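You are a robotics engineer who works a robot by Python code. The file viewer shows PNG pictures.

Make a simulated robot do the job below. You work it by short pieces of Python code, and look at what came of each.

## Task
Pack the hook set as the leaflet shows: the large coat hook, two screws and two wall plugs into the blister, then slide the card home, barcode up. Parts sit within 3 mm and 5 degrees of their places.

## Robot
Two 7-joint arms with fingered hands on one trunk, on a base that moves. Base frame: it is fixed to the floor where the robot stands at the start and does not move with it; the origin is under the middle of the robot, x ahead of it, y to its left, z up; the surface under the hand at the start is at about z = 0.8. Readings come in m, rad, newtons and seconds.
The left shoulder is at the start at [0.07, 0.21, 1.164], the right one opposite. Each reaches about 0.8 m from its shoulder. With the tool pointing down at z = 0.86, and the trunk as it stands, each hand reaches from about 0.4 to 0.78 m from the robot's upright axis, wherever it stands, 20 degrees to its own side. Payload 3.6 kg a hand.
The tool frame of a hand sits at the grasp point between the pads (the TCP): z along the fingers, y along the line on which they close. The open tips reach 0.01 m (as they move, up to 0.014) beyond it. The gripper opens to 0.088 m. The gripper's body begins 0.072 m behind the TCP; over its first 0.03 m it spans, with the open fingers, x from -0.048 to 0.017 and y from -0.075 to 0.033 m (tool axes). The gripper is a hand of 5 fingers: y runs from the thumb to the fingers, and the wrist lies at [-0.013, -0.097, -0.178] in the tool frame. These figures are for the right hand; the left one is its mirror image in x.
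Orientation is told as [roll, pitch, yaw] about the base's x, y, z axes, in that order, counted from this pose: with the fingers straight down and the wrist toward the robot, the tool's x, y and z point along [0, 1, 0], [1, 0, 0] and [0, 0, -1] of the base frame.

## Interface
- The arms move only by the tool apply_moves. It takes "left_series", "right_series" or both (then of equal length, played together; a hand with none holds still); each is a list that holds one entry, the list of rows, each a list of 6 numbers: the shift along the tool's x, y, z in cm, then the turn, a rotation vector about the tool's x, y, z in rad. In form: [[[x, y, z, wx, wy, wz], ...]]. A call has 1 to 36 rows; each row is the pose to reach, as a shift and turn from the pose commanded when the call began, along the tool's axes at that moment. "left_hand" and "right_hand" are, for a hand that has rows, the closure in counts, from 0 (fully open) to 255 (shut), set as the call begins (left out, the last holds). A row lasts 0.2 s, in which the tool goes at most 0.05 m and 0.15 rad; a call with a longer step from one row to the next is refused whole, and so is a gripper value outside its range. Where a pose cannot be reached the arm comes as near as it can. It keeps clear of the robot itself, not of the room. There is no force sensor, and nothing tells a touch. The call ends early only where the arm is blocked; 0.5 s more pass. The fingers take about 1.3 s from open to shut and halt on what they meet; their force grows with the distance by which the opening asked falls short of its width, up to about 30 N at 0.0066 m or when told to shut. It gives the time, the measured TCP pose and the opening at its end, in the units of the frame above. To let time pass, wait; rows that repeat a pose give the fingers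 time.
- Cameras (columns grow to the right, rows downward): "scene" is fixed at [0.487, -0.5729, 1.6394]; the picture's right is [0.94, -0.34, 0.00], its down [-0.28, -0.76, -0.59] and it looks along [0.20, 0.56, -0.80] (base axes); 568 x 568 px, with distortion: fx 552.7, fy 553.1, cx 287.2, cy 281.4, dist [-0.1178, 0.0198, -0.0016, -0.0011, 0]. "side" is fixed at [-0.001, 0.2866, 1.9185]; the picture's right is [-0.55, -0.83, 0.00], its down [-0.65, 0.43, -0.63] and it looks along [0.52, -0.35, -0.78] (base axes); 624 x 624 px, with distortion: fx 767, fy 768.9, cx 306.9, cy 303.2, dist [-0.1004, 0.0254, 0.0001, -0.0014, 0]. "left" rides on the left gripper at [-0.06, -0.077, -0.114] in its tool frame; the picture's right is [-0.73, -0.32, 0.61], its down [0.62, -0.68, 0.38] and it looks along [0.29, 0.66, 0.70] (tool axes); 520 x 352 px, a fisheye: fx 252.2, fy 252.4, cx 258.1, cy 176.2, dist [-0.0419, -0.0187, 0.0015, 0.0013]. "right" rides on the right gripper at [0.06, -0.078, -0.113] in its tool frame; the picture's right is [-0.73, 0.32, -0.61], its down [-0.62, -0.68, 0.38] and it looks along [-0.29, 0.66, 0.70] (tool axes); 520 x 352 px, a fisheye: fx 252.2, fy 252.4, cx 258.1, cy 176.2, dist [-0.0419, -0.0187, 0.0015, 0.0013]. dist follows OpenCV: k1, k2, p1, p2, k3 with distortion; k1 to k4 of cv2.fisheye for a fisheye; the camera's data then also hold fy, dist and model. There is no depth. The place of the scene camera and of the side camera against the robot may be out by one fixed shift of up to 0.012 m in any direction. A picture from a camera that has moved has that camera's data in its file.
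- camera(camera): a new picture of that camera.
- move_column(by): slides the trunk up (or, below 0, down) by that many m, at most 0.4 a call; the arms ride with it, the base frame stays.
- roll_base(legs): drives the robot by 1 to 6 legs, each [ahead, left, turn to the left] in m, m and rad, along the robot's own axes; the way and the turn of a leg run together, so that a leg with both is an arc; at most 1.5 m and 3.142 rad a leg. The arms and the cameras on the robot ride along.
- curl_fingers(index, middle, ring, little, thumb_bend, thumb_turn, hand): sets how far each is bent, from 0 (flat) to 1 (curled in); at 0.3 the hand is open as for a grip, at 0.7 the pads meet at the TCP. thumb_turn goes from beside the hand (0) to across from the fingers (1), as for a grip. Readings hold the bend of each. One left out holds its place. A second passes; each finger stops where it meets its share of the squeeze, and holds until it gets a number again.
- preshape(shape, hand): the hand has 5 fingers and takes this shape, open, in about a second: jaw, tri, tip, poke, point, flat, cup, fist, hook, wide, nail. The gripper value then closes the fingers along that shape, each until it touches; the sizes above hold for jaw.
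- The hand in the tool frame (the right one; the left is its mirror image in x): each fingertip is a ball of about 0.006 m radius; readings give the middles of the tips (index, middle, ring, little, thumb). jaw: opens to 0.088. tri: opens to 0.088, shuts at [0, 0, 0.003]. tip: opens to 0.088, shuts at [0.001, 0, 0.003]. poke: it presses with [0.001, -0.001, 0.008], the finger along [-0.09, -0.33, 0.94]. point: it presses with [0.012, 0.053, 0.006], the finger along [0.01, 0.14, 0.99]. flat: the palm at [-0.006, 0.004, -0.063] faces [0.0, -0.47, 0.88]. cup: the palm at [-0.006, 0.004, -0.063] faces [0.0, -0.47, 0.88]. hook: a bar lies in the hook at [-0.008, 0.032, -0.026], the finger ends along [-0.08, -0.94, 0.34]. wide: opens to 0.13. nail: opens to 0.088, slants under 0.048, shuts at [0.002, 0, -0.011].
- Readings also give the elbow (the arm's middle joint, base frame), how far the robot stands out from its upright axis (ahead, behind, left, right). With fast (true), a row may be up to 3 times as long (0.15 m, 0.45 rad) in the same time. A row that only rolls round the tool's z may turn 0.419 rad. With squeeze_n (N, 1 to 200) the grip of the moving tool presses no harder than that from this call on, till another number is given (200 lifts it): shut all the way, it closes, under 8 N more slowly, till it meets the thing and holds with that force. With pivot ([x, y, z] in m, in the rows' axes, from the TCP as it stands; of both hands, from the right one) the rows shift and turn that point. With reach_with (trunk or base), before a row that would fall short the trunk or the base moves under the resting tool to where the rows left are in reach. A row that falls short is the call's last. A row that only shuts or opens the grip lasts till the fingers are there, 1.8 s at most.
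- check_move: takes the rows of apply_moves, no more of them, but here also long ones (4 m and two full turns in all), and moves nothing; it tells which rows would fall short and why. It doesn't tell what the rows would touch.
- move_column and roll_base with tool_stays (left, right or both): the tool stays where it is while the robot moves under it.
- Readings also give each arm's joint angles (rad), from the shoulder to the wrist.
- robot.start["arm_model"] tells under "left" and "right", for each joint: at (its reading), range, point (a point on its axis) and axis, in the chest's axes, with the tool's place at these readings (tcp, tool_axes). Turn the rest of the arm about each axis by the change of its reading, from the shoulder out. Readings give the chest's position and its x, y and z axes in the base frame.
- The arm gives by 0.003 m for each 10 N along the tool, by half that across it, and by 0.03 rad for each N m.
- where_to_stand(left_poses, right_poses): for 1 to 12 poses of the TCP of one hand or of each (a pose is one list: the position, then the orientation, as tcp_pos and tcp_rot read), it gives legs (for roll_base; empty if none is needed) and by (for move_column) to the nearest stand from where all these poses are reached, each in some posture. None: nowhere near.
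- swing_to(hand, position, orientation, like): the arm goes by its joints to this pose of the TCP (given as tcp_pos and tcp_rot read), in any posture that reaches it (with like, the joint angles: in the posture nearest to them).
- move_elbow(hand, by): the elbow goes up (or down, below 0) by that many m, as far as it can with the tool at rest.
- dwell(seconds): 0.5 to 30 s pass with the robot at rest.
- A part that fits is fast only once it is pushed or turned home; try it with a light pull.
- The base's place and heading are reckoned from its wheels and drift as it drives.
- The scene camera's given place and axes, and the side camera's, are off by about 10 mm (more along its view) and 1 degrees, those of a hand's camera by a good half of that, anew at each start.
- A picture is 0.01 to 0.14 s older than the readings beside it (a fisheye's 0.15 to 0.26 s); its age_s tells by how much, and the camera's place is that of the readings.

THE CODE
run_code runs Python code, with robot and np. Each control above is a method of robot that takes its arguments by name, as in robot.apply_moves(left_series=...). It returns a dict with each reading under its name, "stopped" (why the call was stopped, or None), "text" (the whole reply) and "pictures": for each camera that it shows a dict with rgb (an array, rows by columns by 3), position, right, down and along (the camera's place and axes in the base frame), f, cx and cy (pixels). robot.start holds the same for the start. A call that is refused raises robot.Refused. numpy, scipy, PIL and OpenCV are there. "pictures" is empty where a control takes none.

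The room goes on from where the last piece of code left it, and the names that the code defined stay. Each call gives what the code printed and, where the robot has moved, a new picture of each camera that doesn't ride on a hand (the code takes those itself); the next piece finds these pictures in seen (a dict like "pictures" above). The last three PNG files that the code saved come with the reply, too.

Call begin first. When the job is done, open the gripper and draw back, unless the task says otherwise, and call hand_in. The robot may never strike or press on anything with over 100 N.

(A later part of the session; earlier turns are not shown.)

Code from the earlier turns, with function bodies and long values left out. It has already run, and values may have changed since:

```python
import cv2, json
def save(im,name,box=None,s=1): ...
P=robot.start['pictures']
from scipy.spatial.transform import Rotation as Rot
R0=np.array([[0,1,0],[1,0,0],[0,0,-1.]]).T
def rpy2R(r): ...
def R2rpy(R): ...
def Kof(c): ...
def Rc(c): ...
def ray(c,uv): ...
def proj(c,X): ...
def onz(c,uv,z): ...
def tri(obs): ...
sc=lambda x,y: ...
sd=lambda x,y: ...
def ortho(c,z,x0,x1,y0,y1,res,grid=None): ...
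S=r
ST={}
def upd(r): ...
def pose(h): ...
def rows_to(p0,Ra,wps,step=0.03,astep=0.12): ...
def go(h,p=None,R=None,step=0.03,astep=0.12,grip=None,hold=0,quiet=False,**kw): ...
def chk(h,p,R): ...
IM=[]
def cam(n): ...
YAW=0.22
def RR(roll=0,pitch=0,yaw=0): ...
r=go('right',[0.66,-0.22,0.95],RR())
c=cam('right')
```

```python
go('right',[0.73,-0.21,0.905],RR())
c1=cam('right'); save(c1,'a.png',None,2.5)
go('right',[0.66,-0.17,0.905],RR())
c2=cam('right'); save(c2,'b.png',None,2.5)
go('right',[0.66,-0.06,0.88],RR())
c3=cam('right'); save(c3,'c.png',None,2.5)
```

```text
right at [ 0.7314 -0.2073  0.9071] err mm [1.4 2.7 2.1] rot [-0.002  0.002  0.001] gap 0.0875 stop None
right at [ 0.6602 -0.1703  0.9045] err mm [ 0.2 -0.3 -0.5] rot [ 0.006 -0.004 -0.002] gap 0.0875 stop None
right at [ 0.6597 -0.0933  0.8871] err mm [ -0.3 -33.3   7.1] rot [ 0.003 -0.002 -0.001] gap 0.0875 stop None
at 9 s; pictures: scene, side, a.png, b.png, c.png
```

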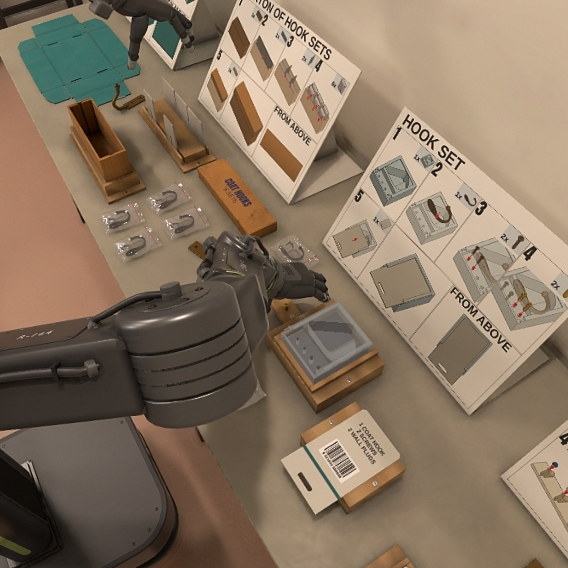

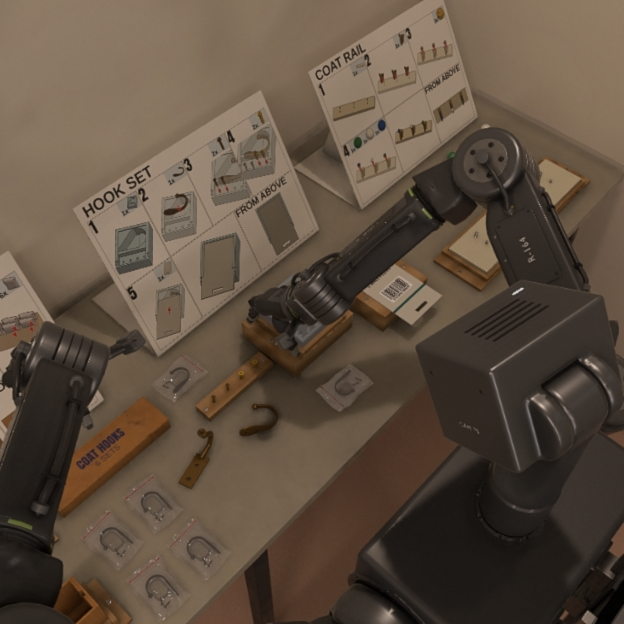

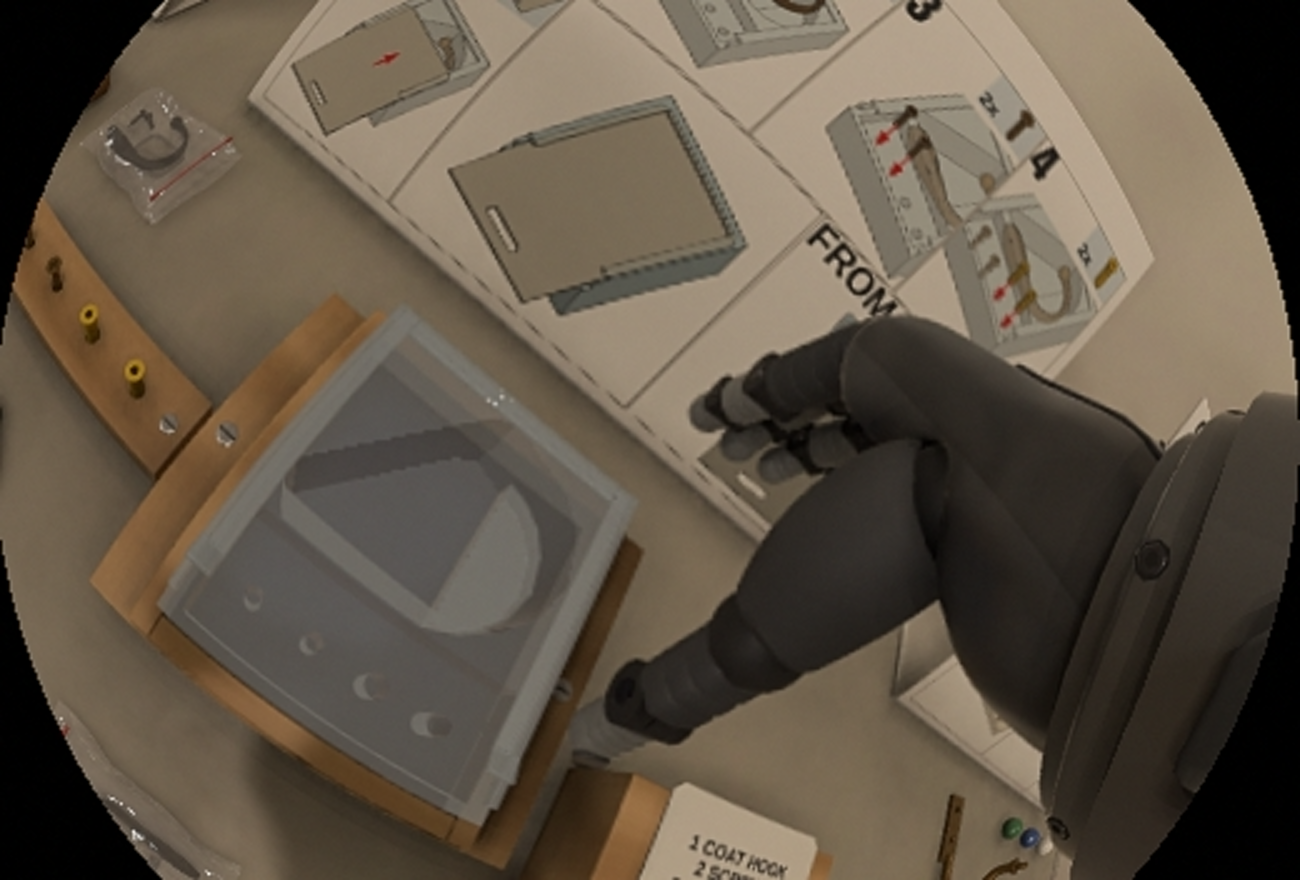

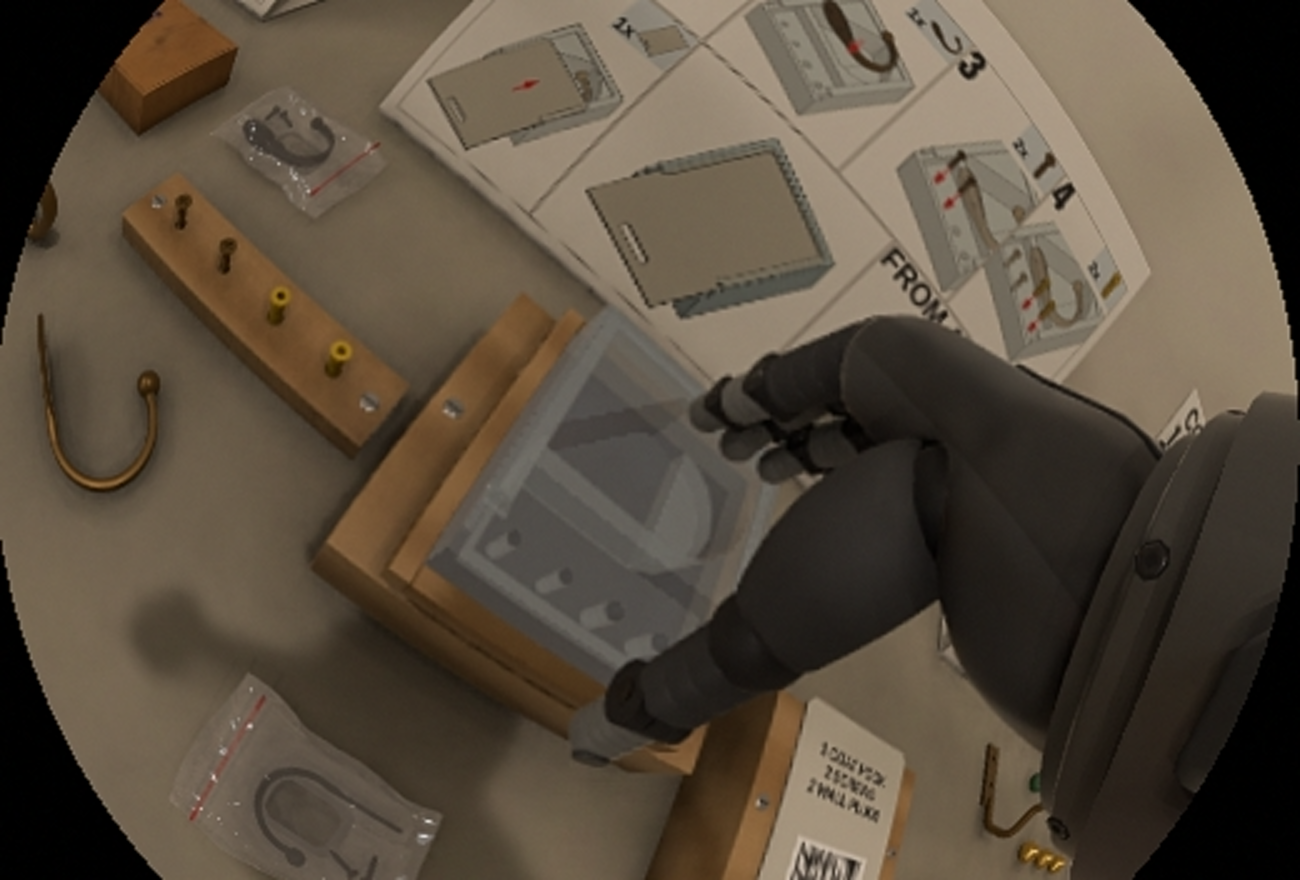

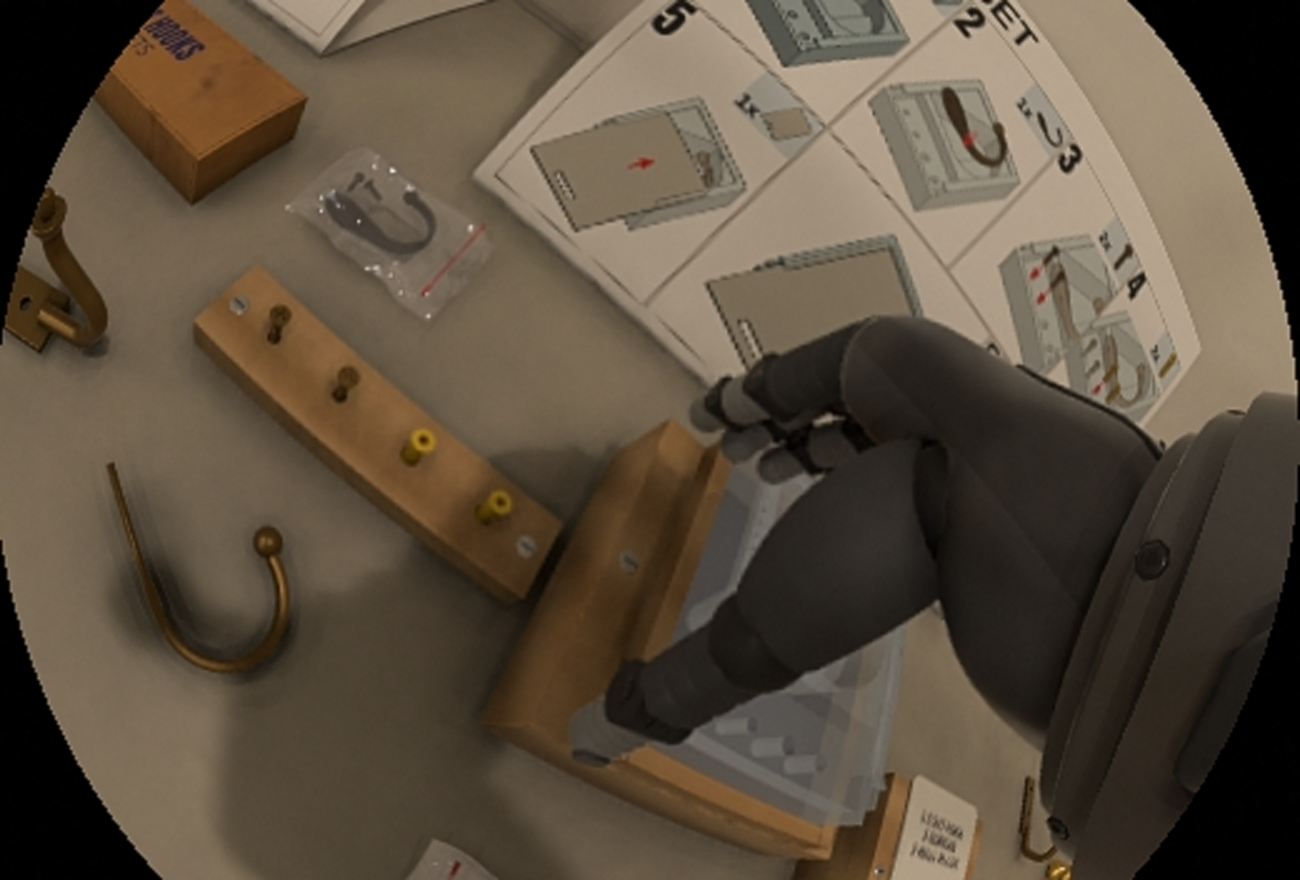

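```python
print({k:v for k,v in ST.items() if 'right' in k or 'chest' in k or 'trunk' in k})
print(chk('right',[0.66,-0.06,0.88],RR()))
print(chk('right',[0.58,0.04,0.82],RR()))
AM=robot.start['arm_model']
def fk(h,q,cp=None,cR=None,full=False):
    m=AM[h];R=np.eye(3);t=np.zeros(3);pts=[];axs=[]
    for i in range(7):
        a=np.array(m['axis'][i]);a=a/np.linalg.norm(a);p=np.array(m['point'][i])
        pts.append(R@p+t);axs.append(R@a)
        Ri=Rot.from_rotvec(a*(q[i]-m['at'][i])).as_matrix()
        t=R@(p-Ri@p)+t;R=R@Ri
    T=np.array(m['tool_axes']).T;u,s,vt=np.linalg.svd(T);T=u@vt
    if cp is None: cp=np.array(ST['chest position'])
    if cR is None: cR=np.array(ST['chest axes']).T
    o=(cR@(R@np.array(m['tcp'])+t)+cp,cR@R@T)
    if full: return o+(np.array(pts)@cR.T+cp,np.array(axs)@cR.T)
    return o
p,R=fk('right',ST['right_joint angles']);print(p,R2rpy(R),pose('right')[0],ST['right_tcp_rot'])
```

```text
{'right_tcp_pos': [0.6597, -0.0933, 0.8871], 'right_tcp_rot': [0.002, -0.003, 0.219], 'right_finger_gap': 0.0875, 'right_shape': 'jaw', 'right_bend': [0.3, 0.3, 0.3, 0.3, 0.3, 0.97], 'right_fingertips': [[0.0045, 0.0487, 0.0016], [-0.0089, 0.0502, 0.0021], [-0.0233, 0.0498, 0.0002], [-0.0365, 0.0476, -0.0155], [-0.0003, -0.0501, 0.0014]], 'right_joint angles': [-1.154, 2.557, 0.688, 1.925, 0.831, -0.77, 1.752], 'right_elbow': [0.4835, -0.3404, 1.2493], 'trunk travel left (down, up)': [-0.7, 0.24], 'chest position': [0.0955, -0.0499, 1.1643], 'chest axes': [[0.9781, 0.2081, -0.0028], [-0.2081, 0.9781, 0.0], [0.0027, 0.0006, 1.0]], "right joints allow a turn about the tool's z of": [0.0, -0.524], 'right hand out of reach, approached as far as the arm can': 'row 3 (row 3: joint 1, 2 at its end (1 is at the shoulder); short by 0.004 m and 0.0 rad)'}
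right hand would fall short: row 1 (row 1: joint 1, 2 at its end (1 is at the shoulder); short by 0.034 m and 0.0 rad; another posture of the arm reaches the last pose; with reach_with the robot looks for a place from which the rows are in reach)
right fingertips at the last pose, as now bent (base frame): [[0.706, -0.044, 0.877], [0.71, -0.058, 0.876], [0.713, -0.072, 0.879], [0.714, -0.085, 0.895], [0.611, -0.071, 0.878]]
right hand would fall short: row 1, 2 (row 1: joint 1, 2 at its end (1 is at the shoulder); short by 0.084 m and 0.0 rad; another posture of the arm reaches the last pose; with reach_with the robot looks for a place from which the rows are in reach)
right fingertips at the last pose, as now bent (base frame): [[0.626, 0.055, 0.817], [0.63, 0.042, 0.816], [0.633, 0.028, 0.819], [0.634, 0.015, 0.835], [0.53, 0.029, 0.818]]
[ 0.6575 -0.0937  0.8893] [-0.0001 -0.0058  0.2195] [ 0.6597 -0.0933  0.8871] [0.002, -0.003, 0.219]
at 9 s; pictures: scene, side
```

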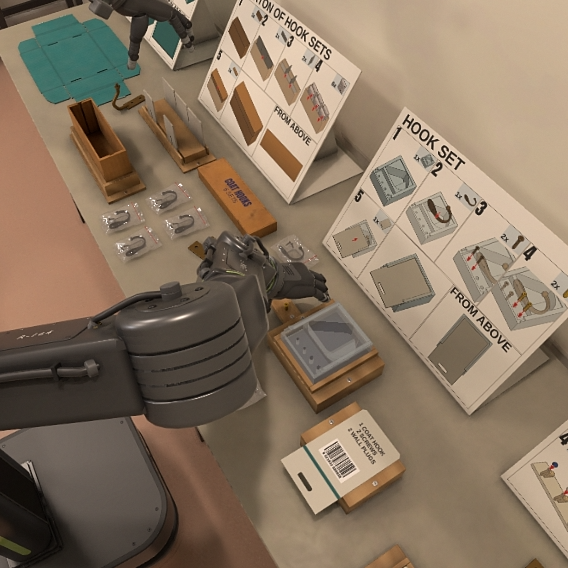

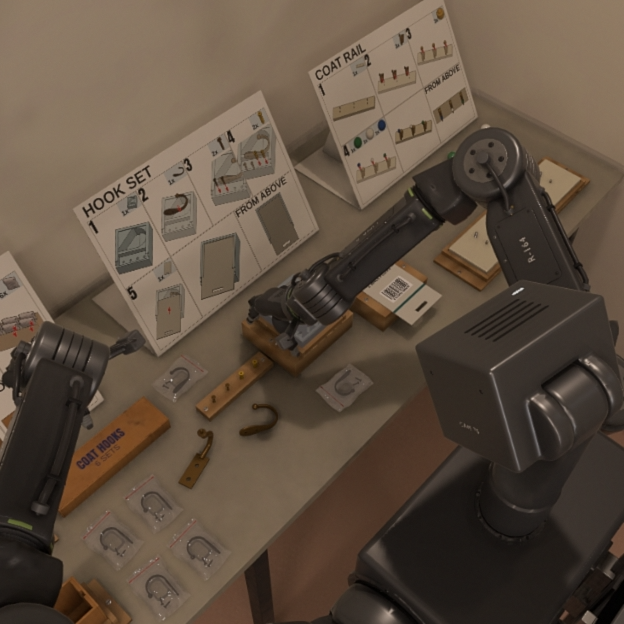

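```python
from scipy.optimize import least_squares
def ik(h,p,R,q0,cp=None,cR=None,wc=0.0,marg=0.03):
    rg=np.array(AM[h]['range']);lo,hi=rg[:,0]+marg,rg[:,1]-marg
    q=np.clip(np.array(q0,float),lo,hi)
    for it in range(80):
        pp,RRr,pts,axs=fk(h,q,cp,cR,True)
        e=np.r_[p-pp,0.3*Rot.from_matrix(R@RRr.T).as_rotvec()]
        J=np.r_[np.cross(axs,pp-pts).T,0.3*axs.T]
        if np.linalg.norm(e)<2e-4 and (wc==0 or it>40):break
        Ji=J.T@np.linalg.inv(J@J.T+1e-4*np.eye(6))
        dq=Ji@e
        if wc and it<40:
            m=np.minimum(q-rg[:,0],rg[:,1]-q); g=-np.sign(q-rg.mean(1))*np.exp(-m/0.25)
            dq+=wc*(np.eye(7)-np.linalg.pinv(J)@J)@g
        dq*=min(1,0.4/(np.abs(dq).max()+1e-9))
        q=np.clip(q+dq,lo,hi)
    return q,np.linalg.norm(e),np.minimum(q-rg[:,0],rg[:,1]-q).min(),pts[3]
rng=np.random.default_rng(0)
def iks(h,p,R,n=14,cp=None,show=True):
    rg=np.array(AM[h]['range']);out=[]
    for i in range(n):
        q,e,m,el=ik(h,np.array(p),R,rng.uniform(rg[:,0],rg[:,1])*0.8,cp,None,0.6)
        if e<1e-3 and not any(np.abs(q-o[0]).max()<0.4 for o in out): out.append((q,m,el))
    out.sort(key=lambda o:-o[1])
    if show:
        for q,m,el in out[:4]:print('   ',np.round(q,2),'marg %.2f'%m,'elbow',np.round(el,2))
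    return out
import time;t=time.time()
for n,p,R in [('hook',[0.58,0.0,0.81],RR()),('screw1',[0.653,0.041,0.82],RR()),('blister',[0.72,-0.16,0.85],RR()),('blister y45',[0.72,-0.16,0.85],RR(yaw=0.7))]:
    for h in('right','left'):
        print(n,h);iks(h,p,R,8)
print(time.time()-t)
```

```text
hook right
    [ 1.58  0.4  -2.18  1.91 -2.52  1.12 -1.21] marg 0.29 elbow [ 0.51 -0.28  1.15]
hook left
    [ 1.54  0.08 -2.11  1.68  0.77 -1.19  1.97] marg 0.22 elbow [0.42 0.23 1.14]
screw1 right
    [ 1.48  0.33 -1.98  1.56  0.75 -1.04  1.62] marg 0.37 elbow [ 0.51 -0.25  1.12]
    [ 0.86  0.32 -1.14  1.56  0.34 -1.37  1.06] marg 0.04 elbow [ 0.45 -0.26  0.98]
screw1 left
    [ 1.48  0.15 -2.    1.44  0.81 -1.07  1.67] marg 0.34 elbow [0.41 0.25 1.13]
blister right
    [ 1.17  0.89 -1.45  1.66  0.78 -0.97  0.97] marg 0.44 elbow [ 0.45 -0.42  1.08]
blister left
blister y45 right
    [ 1.07  0.89 -1.26  1.45  1.43 -0.82 -0.25] marg 0.59 elbow [ 0.44 -0.42  1.07]
    [ 1.71  0.81 -2.25  1.45 -1.14  0.39  2.78] marg 0.22 elbow [ 0.47 -0.4   1.18]
    [ 0.86  0.82 -0.91  1.45 -1.87  0.98  2.85] marg 0.15 elbow [ 0.43 -0.41  1.03]
    [ 1.79 -0.28  2.4   1.45  1.94  1.06  1.05] marg 0.12 elbow [ 0.48 -0.11  1.21]
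blister y45 left
3.6096627712249756
at 9 s; pictures: none, as the robot has not moved
```

```python
go('right',[0.62,-0.15,1.02],RR())
go('right',[0.54,-0.36,1.08],RR())
print(ST['right_joint angles'])
o=iks('right',[0.54,-0.36,1.08],RR(),20)
q0=np.array(ST['right_joint angles'])
q1=ik('right',np.array([0.54,-0.36,1.08]),RR(),[1.17,0.89,-1.45,1.66,0.78,-0.97,0.97],wc=0.5);print(q1)
for s in np.linspace(0,1,9):
    p,R,pts,_=fk('right',q0+(q1[0]-q0)*s,full=True);print(p,pts[3],pts[5])
```

```text
right at [ 0.6201 -0.1472  1.0175] err mm [ 0.1  2.8 -2.5] rot [-0.001  0.005 -0.001] gap 0.0875 stop None
right at [ 0.5389 -0.3628  1.0832] err mm [-1.1 -2.8  3.2] rot [0.002 0.    0.005] gap 0.0876 stop None
[-0.974, 1.309, 1.431, 2.288, 1.464, -1.415, 0.452]
    [ 0.76  2.06 -0.65  2.28  1.67 -0.88  0.48] marg 0.23 elbow [ 0.19 -0.53  1.28]
    [ 1.11  1.91 -0.86  2.28 -1.57  1.09 -2.65] marg 0.23 elbow [ 0.2  -0.55  1.22]
    [ 2.66 -0.18  2.13  2.29 -1.64 -0.94 -1.96] marg 0.22 elbow [ 0.35 -0.18  1.43]
(array([ 0.7692,  2.0581, -0.6542,  2.2847,  1.6631, -0.882 ,  0.4757]), np.float64(9.250479701561925e-09), np.float64(0.22861992577027612), array([ 0.1904, -0.531 ,  1.2748]))
[ 0.5361 -0.3629  1.0826] [ 0.227  -0.5481  1.1345] [ 0.444  -0.3971  1.2601]
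[ 0.5489 -0.3166  1.0796] [ 0.2585 -0.5446  1.1409] [ 0.4619 -0.3682  1.2556]
[ 0.5547 -0.2811  1.079 ] [ 0.2823 -0.5403  1.1578] [ 0.4736 -0.3413  1.255 ]
[ 0.5564 -0.26    1.0783] [ 0.2957 -0.5361  1.1818] [ 0.4799 -0.3212  1.2561]
[ 0.5567 -0.2548  1.0774] [ 0.2971 -0.533   1.2093] [ 0.4822 -0.3114  1.2575]
[ 0.5564 -0.2651  1.077 ] [ 0.2861 -0.5312  1.2362] [ 0.4811 -0.3142  1.259 ]
[ 0.5549 -0.2887  1.078 ] [ 0.2632 -0.5306  1.2584] [ 0.4762 -0.3299  1.2604]
[ 0.55   -0.322   1.0797] [ 0.2304 -0.5309  1.2723] [ 0.4658 -0.3573  1.2609]
[ 0.54 -0.36  1.08] [ 0.1904 -0.531   1.2748] [ 0.4482 -0.3933  1.2579]
at 13 s; pictures: scene, side
```

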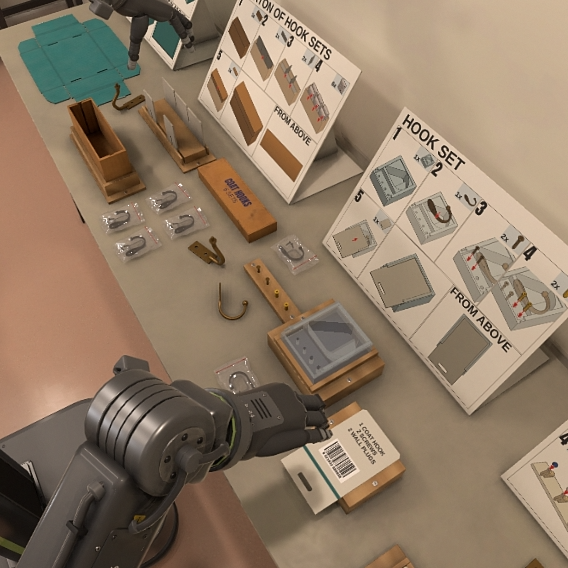

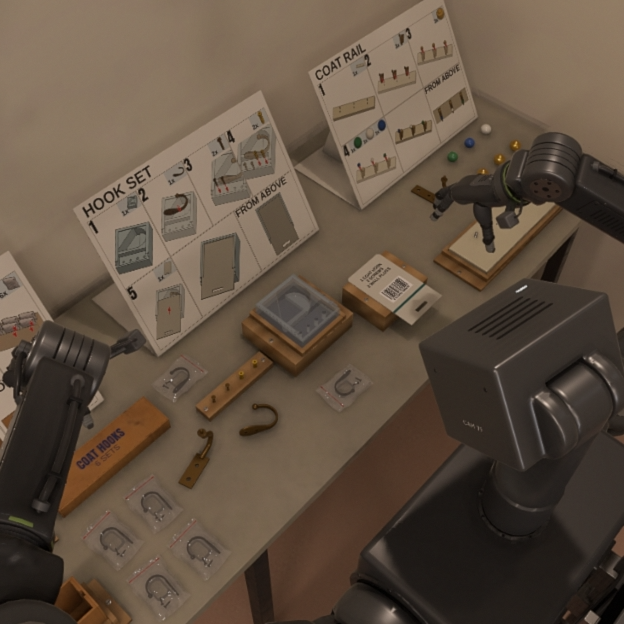

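```python
pt=np.array([0.60,-0.20,1.02])
q1=ik('right',pt,RR(),[1.3,0.89,-1.55,1.66,0.78,-0.97,0.97],wc=0.3);print(q1)
for s in np.linspace(0,1,7):
    p,R,pts,_=fk('right',q0+(q1[0]-q0)*s,full=True);print(p,pts[3],pts[5])
r=upd(robot.swing_to(hand='right',position=pt.tolist(),orientation=R2rpy(RR()).tolist(),like=q1[0].tolist()))
print(r['text'])
```

```text
(array([ 1.9826,  1.2487, -1.9161,  2.2656,  1.1303, -1.1922,  1.1058]), np.float64(1.480561431690962e-09), np.float64(0.22152395312454565), array([ 0.3762, -0.4944,  1.207 ]))
[ 0.5361 -0.3629  1.0826] [ 0.227  -0.5481  1.1345] [ 0.444  -0.3971  1.2601]
[ 0.5526 -0.3209  1.0567] [ 0.2546 -0.5399  1.1042] [ 0.4647 -0.3795  1.23  ]
[ 0.5669 -0.2662  1.0421] [ 0.293  -0.5273  1.0905] [ 0.4854 -0.3428  1.2114]
[ 0.5752 -0.2139  1.0352] [ 0.333  -0.5132  1.0973] [ 0.4996 -0.2975  1.2039]
[ 0.5799 -0.1791  1.0297] [ 0.365  -0.5012  1.1235] [ 0.5056 -0.2568  1.2018]
[ 0.5872 -0.173   1.0235] [ 0.3809 -0.4943  1.1631] [ 0.5069 -0.2328  1.2001]
[ 0.6  -0.2   1.02] [ 0.3762 -0.4944  1.207 ] [ 0.5082 -0.2334  1.1978]
clock: 17.0
left_tcp_pos: [0.5635, 0.2555, 1.143]
left_tcp_rot: [-0.001, 0.0, 0.21]
left_finger_gap: 0.0879
left_shape: jaw
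left_bend: [0.3, 0.3, 0.3, 0.3, 0.3, 0.97]
left_fingertips: [[-0.0049, 0.0485, 0.0017], [0.0087, 0.0498, 0.0022], [0.0224, 0.0495, 0.0003], [0.036, 0.0473, -0.0158], [-0.0002, -0.0498, 0.0001]]
left_joint angles: [-0.529, 2.386, 0.754, 1.927, 1.682, -0.979, 1.019]
left_elbow: [0.2098, 0.3908, 1.3576]
right_tcp_pos: [0.6006, -0.2009, 1.0212]
right_tcp_rot: [0.002, 0.001, 0.217]
right_finger_gap: 0.0876
right_shape: jaw
right_bend: [0.3, 0.3, 0.3, 0.3, 0.3, 0.97]
right_fingertips: [[0.0045, 0.0487, 0.0016], [-0.0089, 0.0502, 0.0021], [-0.0233, 0.0498, 0.0002], [-0.0365, 0.0476, -0.0155], [-0.0003, -0.0501, 0.0014]]
right_joint angles: [1.916, 1.265, -1.817, 2.278, 1.14, -1.23, 1.091]
right_elbow: [0.3764, -0.4987, 1.1937]
trunk travel left (down, up): [-0.7, 0.24]
robot x, y, heading: [0.0905, -0.049, 0.21]
stands out: [0.589, 0.267, 0.483, 0.562]
chest position: [0.0945, -0.0501, 1.1625]
chest axes: [[0.9781, 0.2081, -0.0022], [-0.2081, 0.9781, 0.0004], [0.0022, 0.0001, 1.0]]
at 17 s; pictures: scene, side
```

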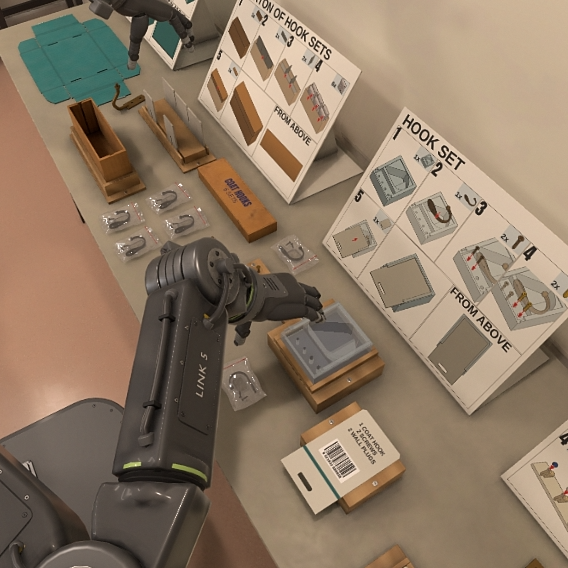

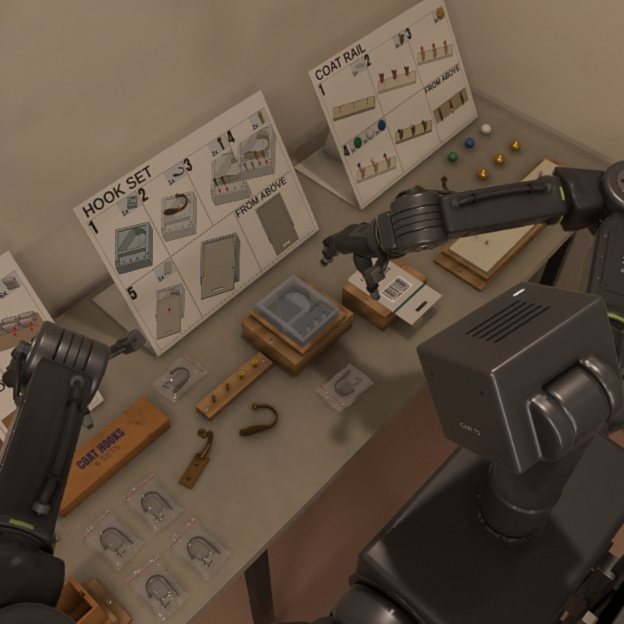

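```python
go('right',[0.60,-0.02,0.92],RR())
go('right',[0.56,-0.02,0.86],RR());print(ST['right_joint angles'])
c4=cam('right'); save(c4,'a.png',None,2.5)
go('right',[0.65,0.01,0.87],RR());print(ST['right_joint angles'])
c5=cam('right'); save(c5,'b.png',None,2.5)
go('right',[0.60,0.02,0.87],RR(yaw=0.8));print(ST['right_joint angles'])
c6=cam('right'); save(c6,'c.png',None,2.5)
```

```text
right at [ 0.5985 -0.02    0.9185] err mm [-1.5  0.  -1.5] rot [-0.002  0.001 -0.004] gap 0.0876 stop None
right at [ 0.5589 -0.0198  0.8613] err mm [-1.1  0.2  1.3] rot [-0.002  0.003  0.008] gap 0.0876 stop None
[1.564, 0.565, -1.997, 2.114, 0.653, -1.288, 1.798]
right at [0.654  0.0106 0.8707] err mm [4.  0.6 0.7] rot [-0.    -0.004  0.002] gap 0.0876 stop None
[1.597, 0.456, -1.974, 1.735, 0.812, -1.084, 1.587]
right at [0.5975 0.019  0.8676] err mm [-2.5 -1.  -2.4] rot [ 0.    -0.005 -0.005] gap 0.0876 stop None
[1.709, 0.56, -2.117, 1.854, 1.012, -0.553, 0.846]
at 24 s; pictures: scene, side, a.png, b.png, c.png
```

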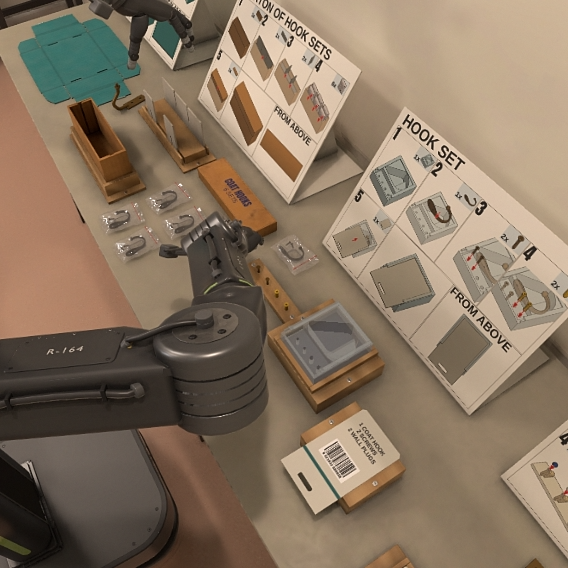

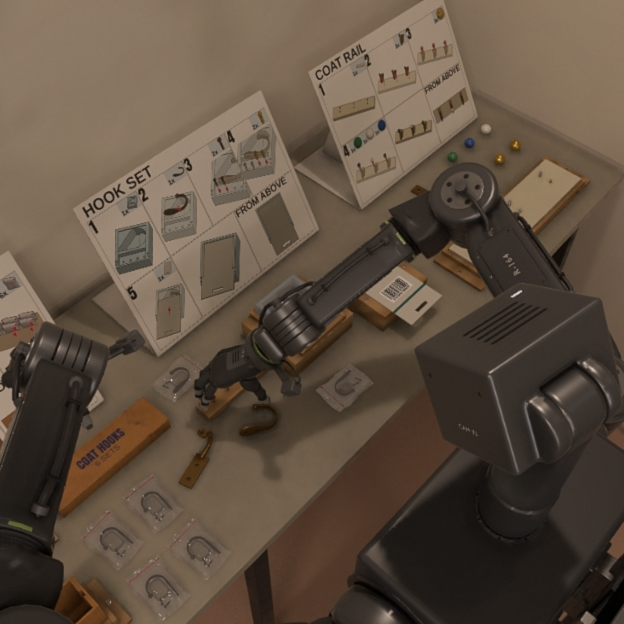

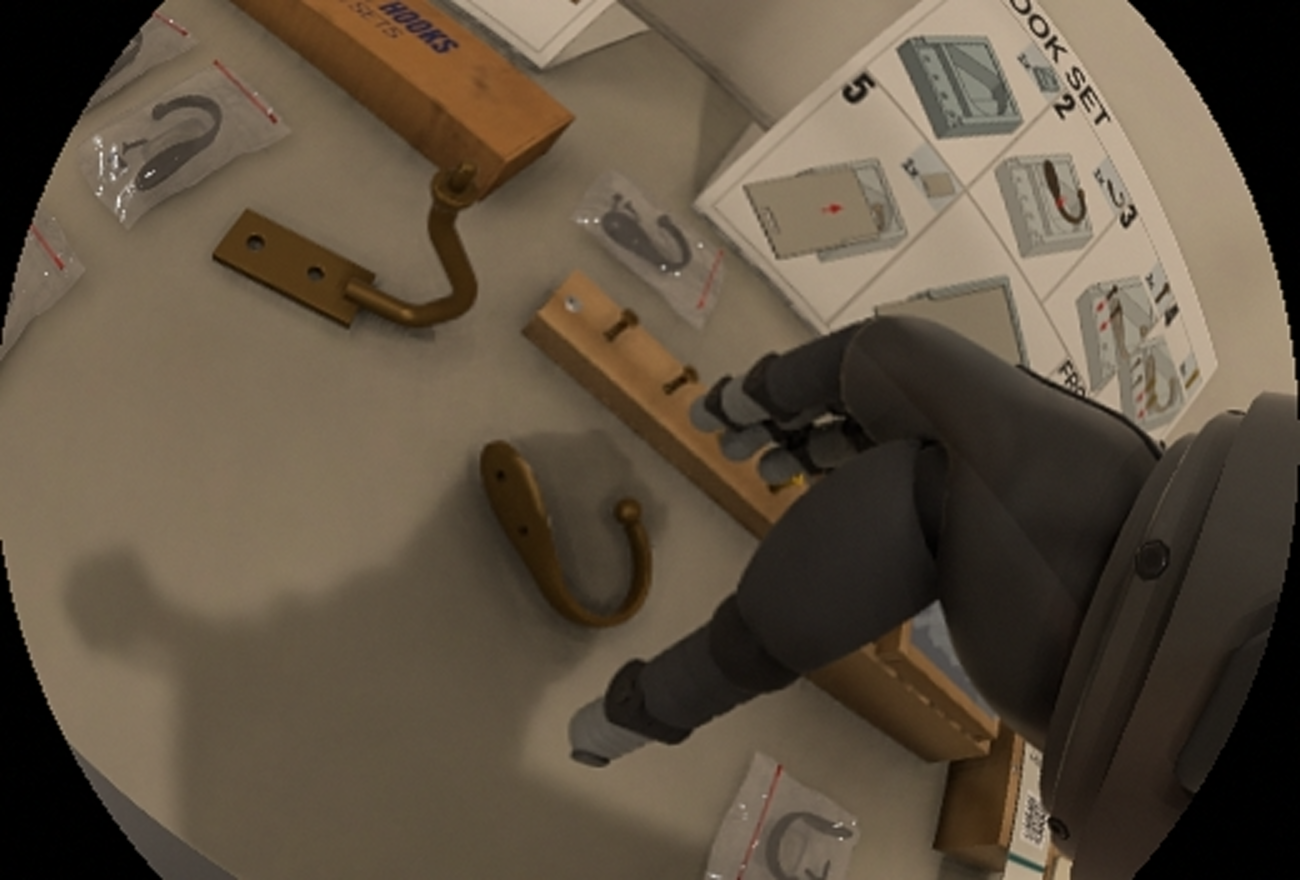

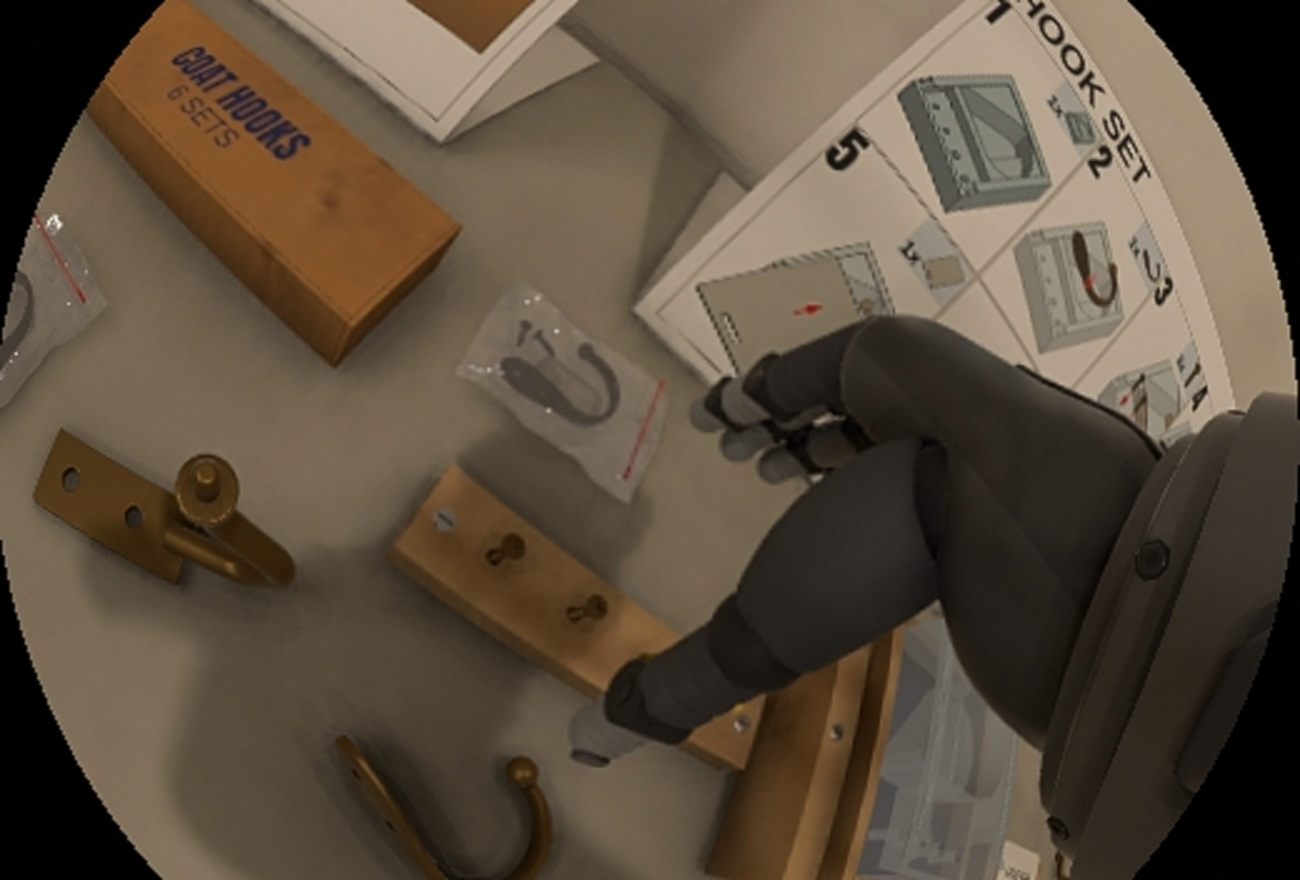

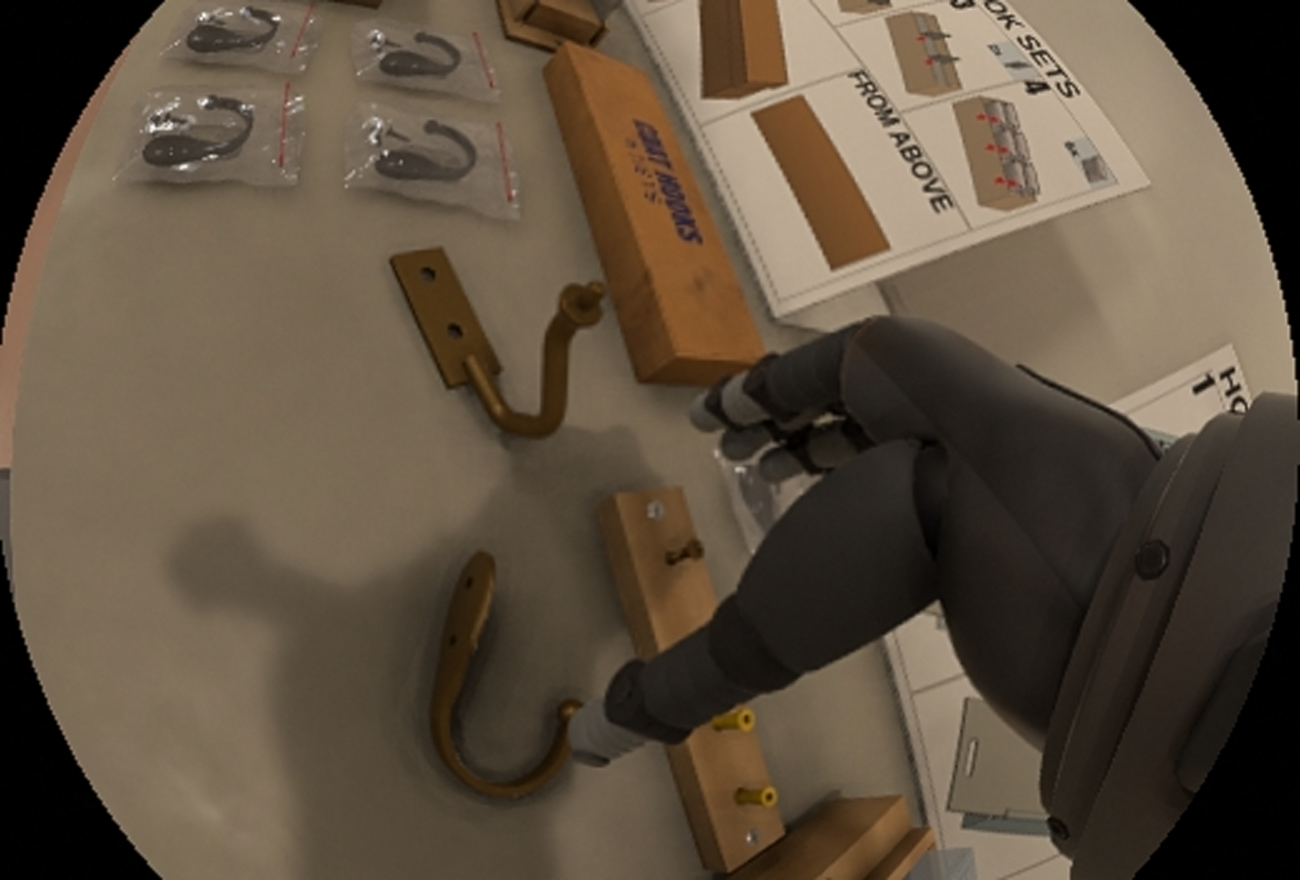

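```python
go('right',[0.62,-0.03,0.92],RR(yaw=0.8))
go('right',[0.71,-0.15,0.915],RR(yaw=0.8))
c7=cam('right'); save(c7,'a.png',None,2.5)
go('right',[0.79,-0.15,0.905],RR(yaw=1.3));print(ST['right_joint angles'])
c8=cam('right'); save(c8,'b.png',None,2.5)
go('right',[0.76,-0.225,0.905],RR(yaw=0.3,pitch=0.2,roll=-0.2));print(ST['right_joint angles'])
c9=cam('right'); save(c9,'c.png',None,2.5)
```

```text
right at [ 0.6213 -0.031   0.9208] err mm [ 1.3 -1.   0.8] rot [0.005 0.005 0.003] gap 0.0876 stop None
right at [ 0.7098 -0.1518  0.915 ] err mm [-0.2 -1.8  0. ] rot [ 0.003  0.002 -0.001] gap 0.0876 stop None
right at [ 0.7903 -0.1498  0.9044] err mm [ 0.3  0.2 -0.6] rot [-0.005 -0.002  0.001] gap 0.0876 stop None
[1.443, 0.428, -1.644, 0.438, 2.279, -1.281, -1.452]
right at [ 0.7597 -0.2233  0.9059] err mm [-0.3  1.7  0.9] rot [-0.001  0.    -0.001] gap 0.0876 stop None
[1.798, 0.796, -2.159, 1.407, 1.463, -0.798, 0.319]
at 31 s; pictures: scene, side, a.png, b.png, c.png
```

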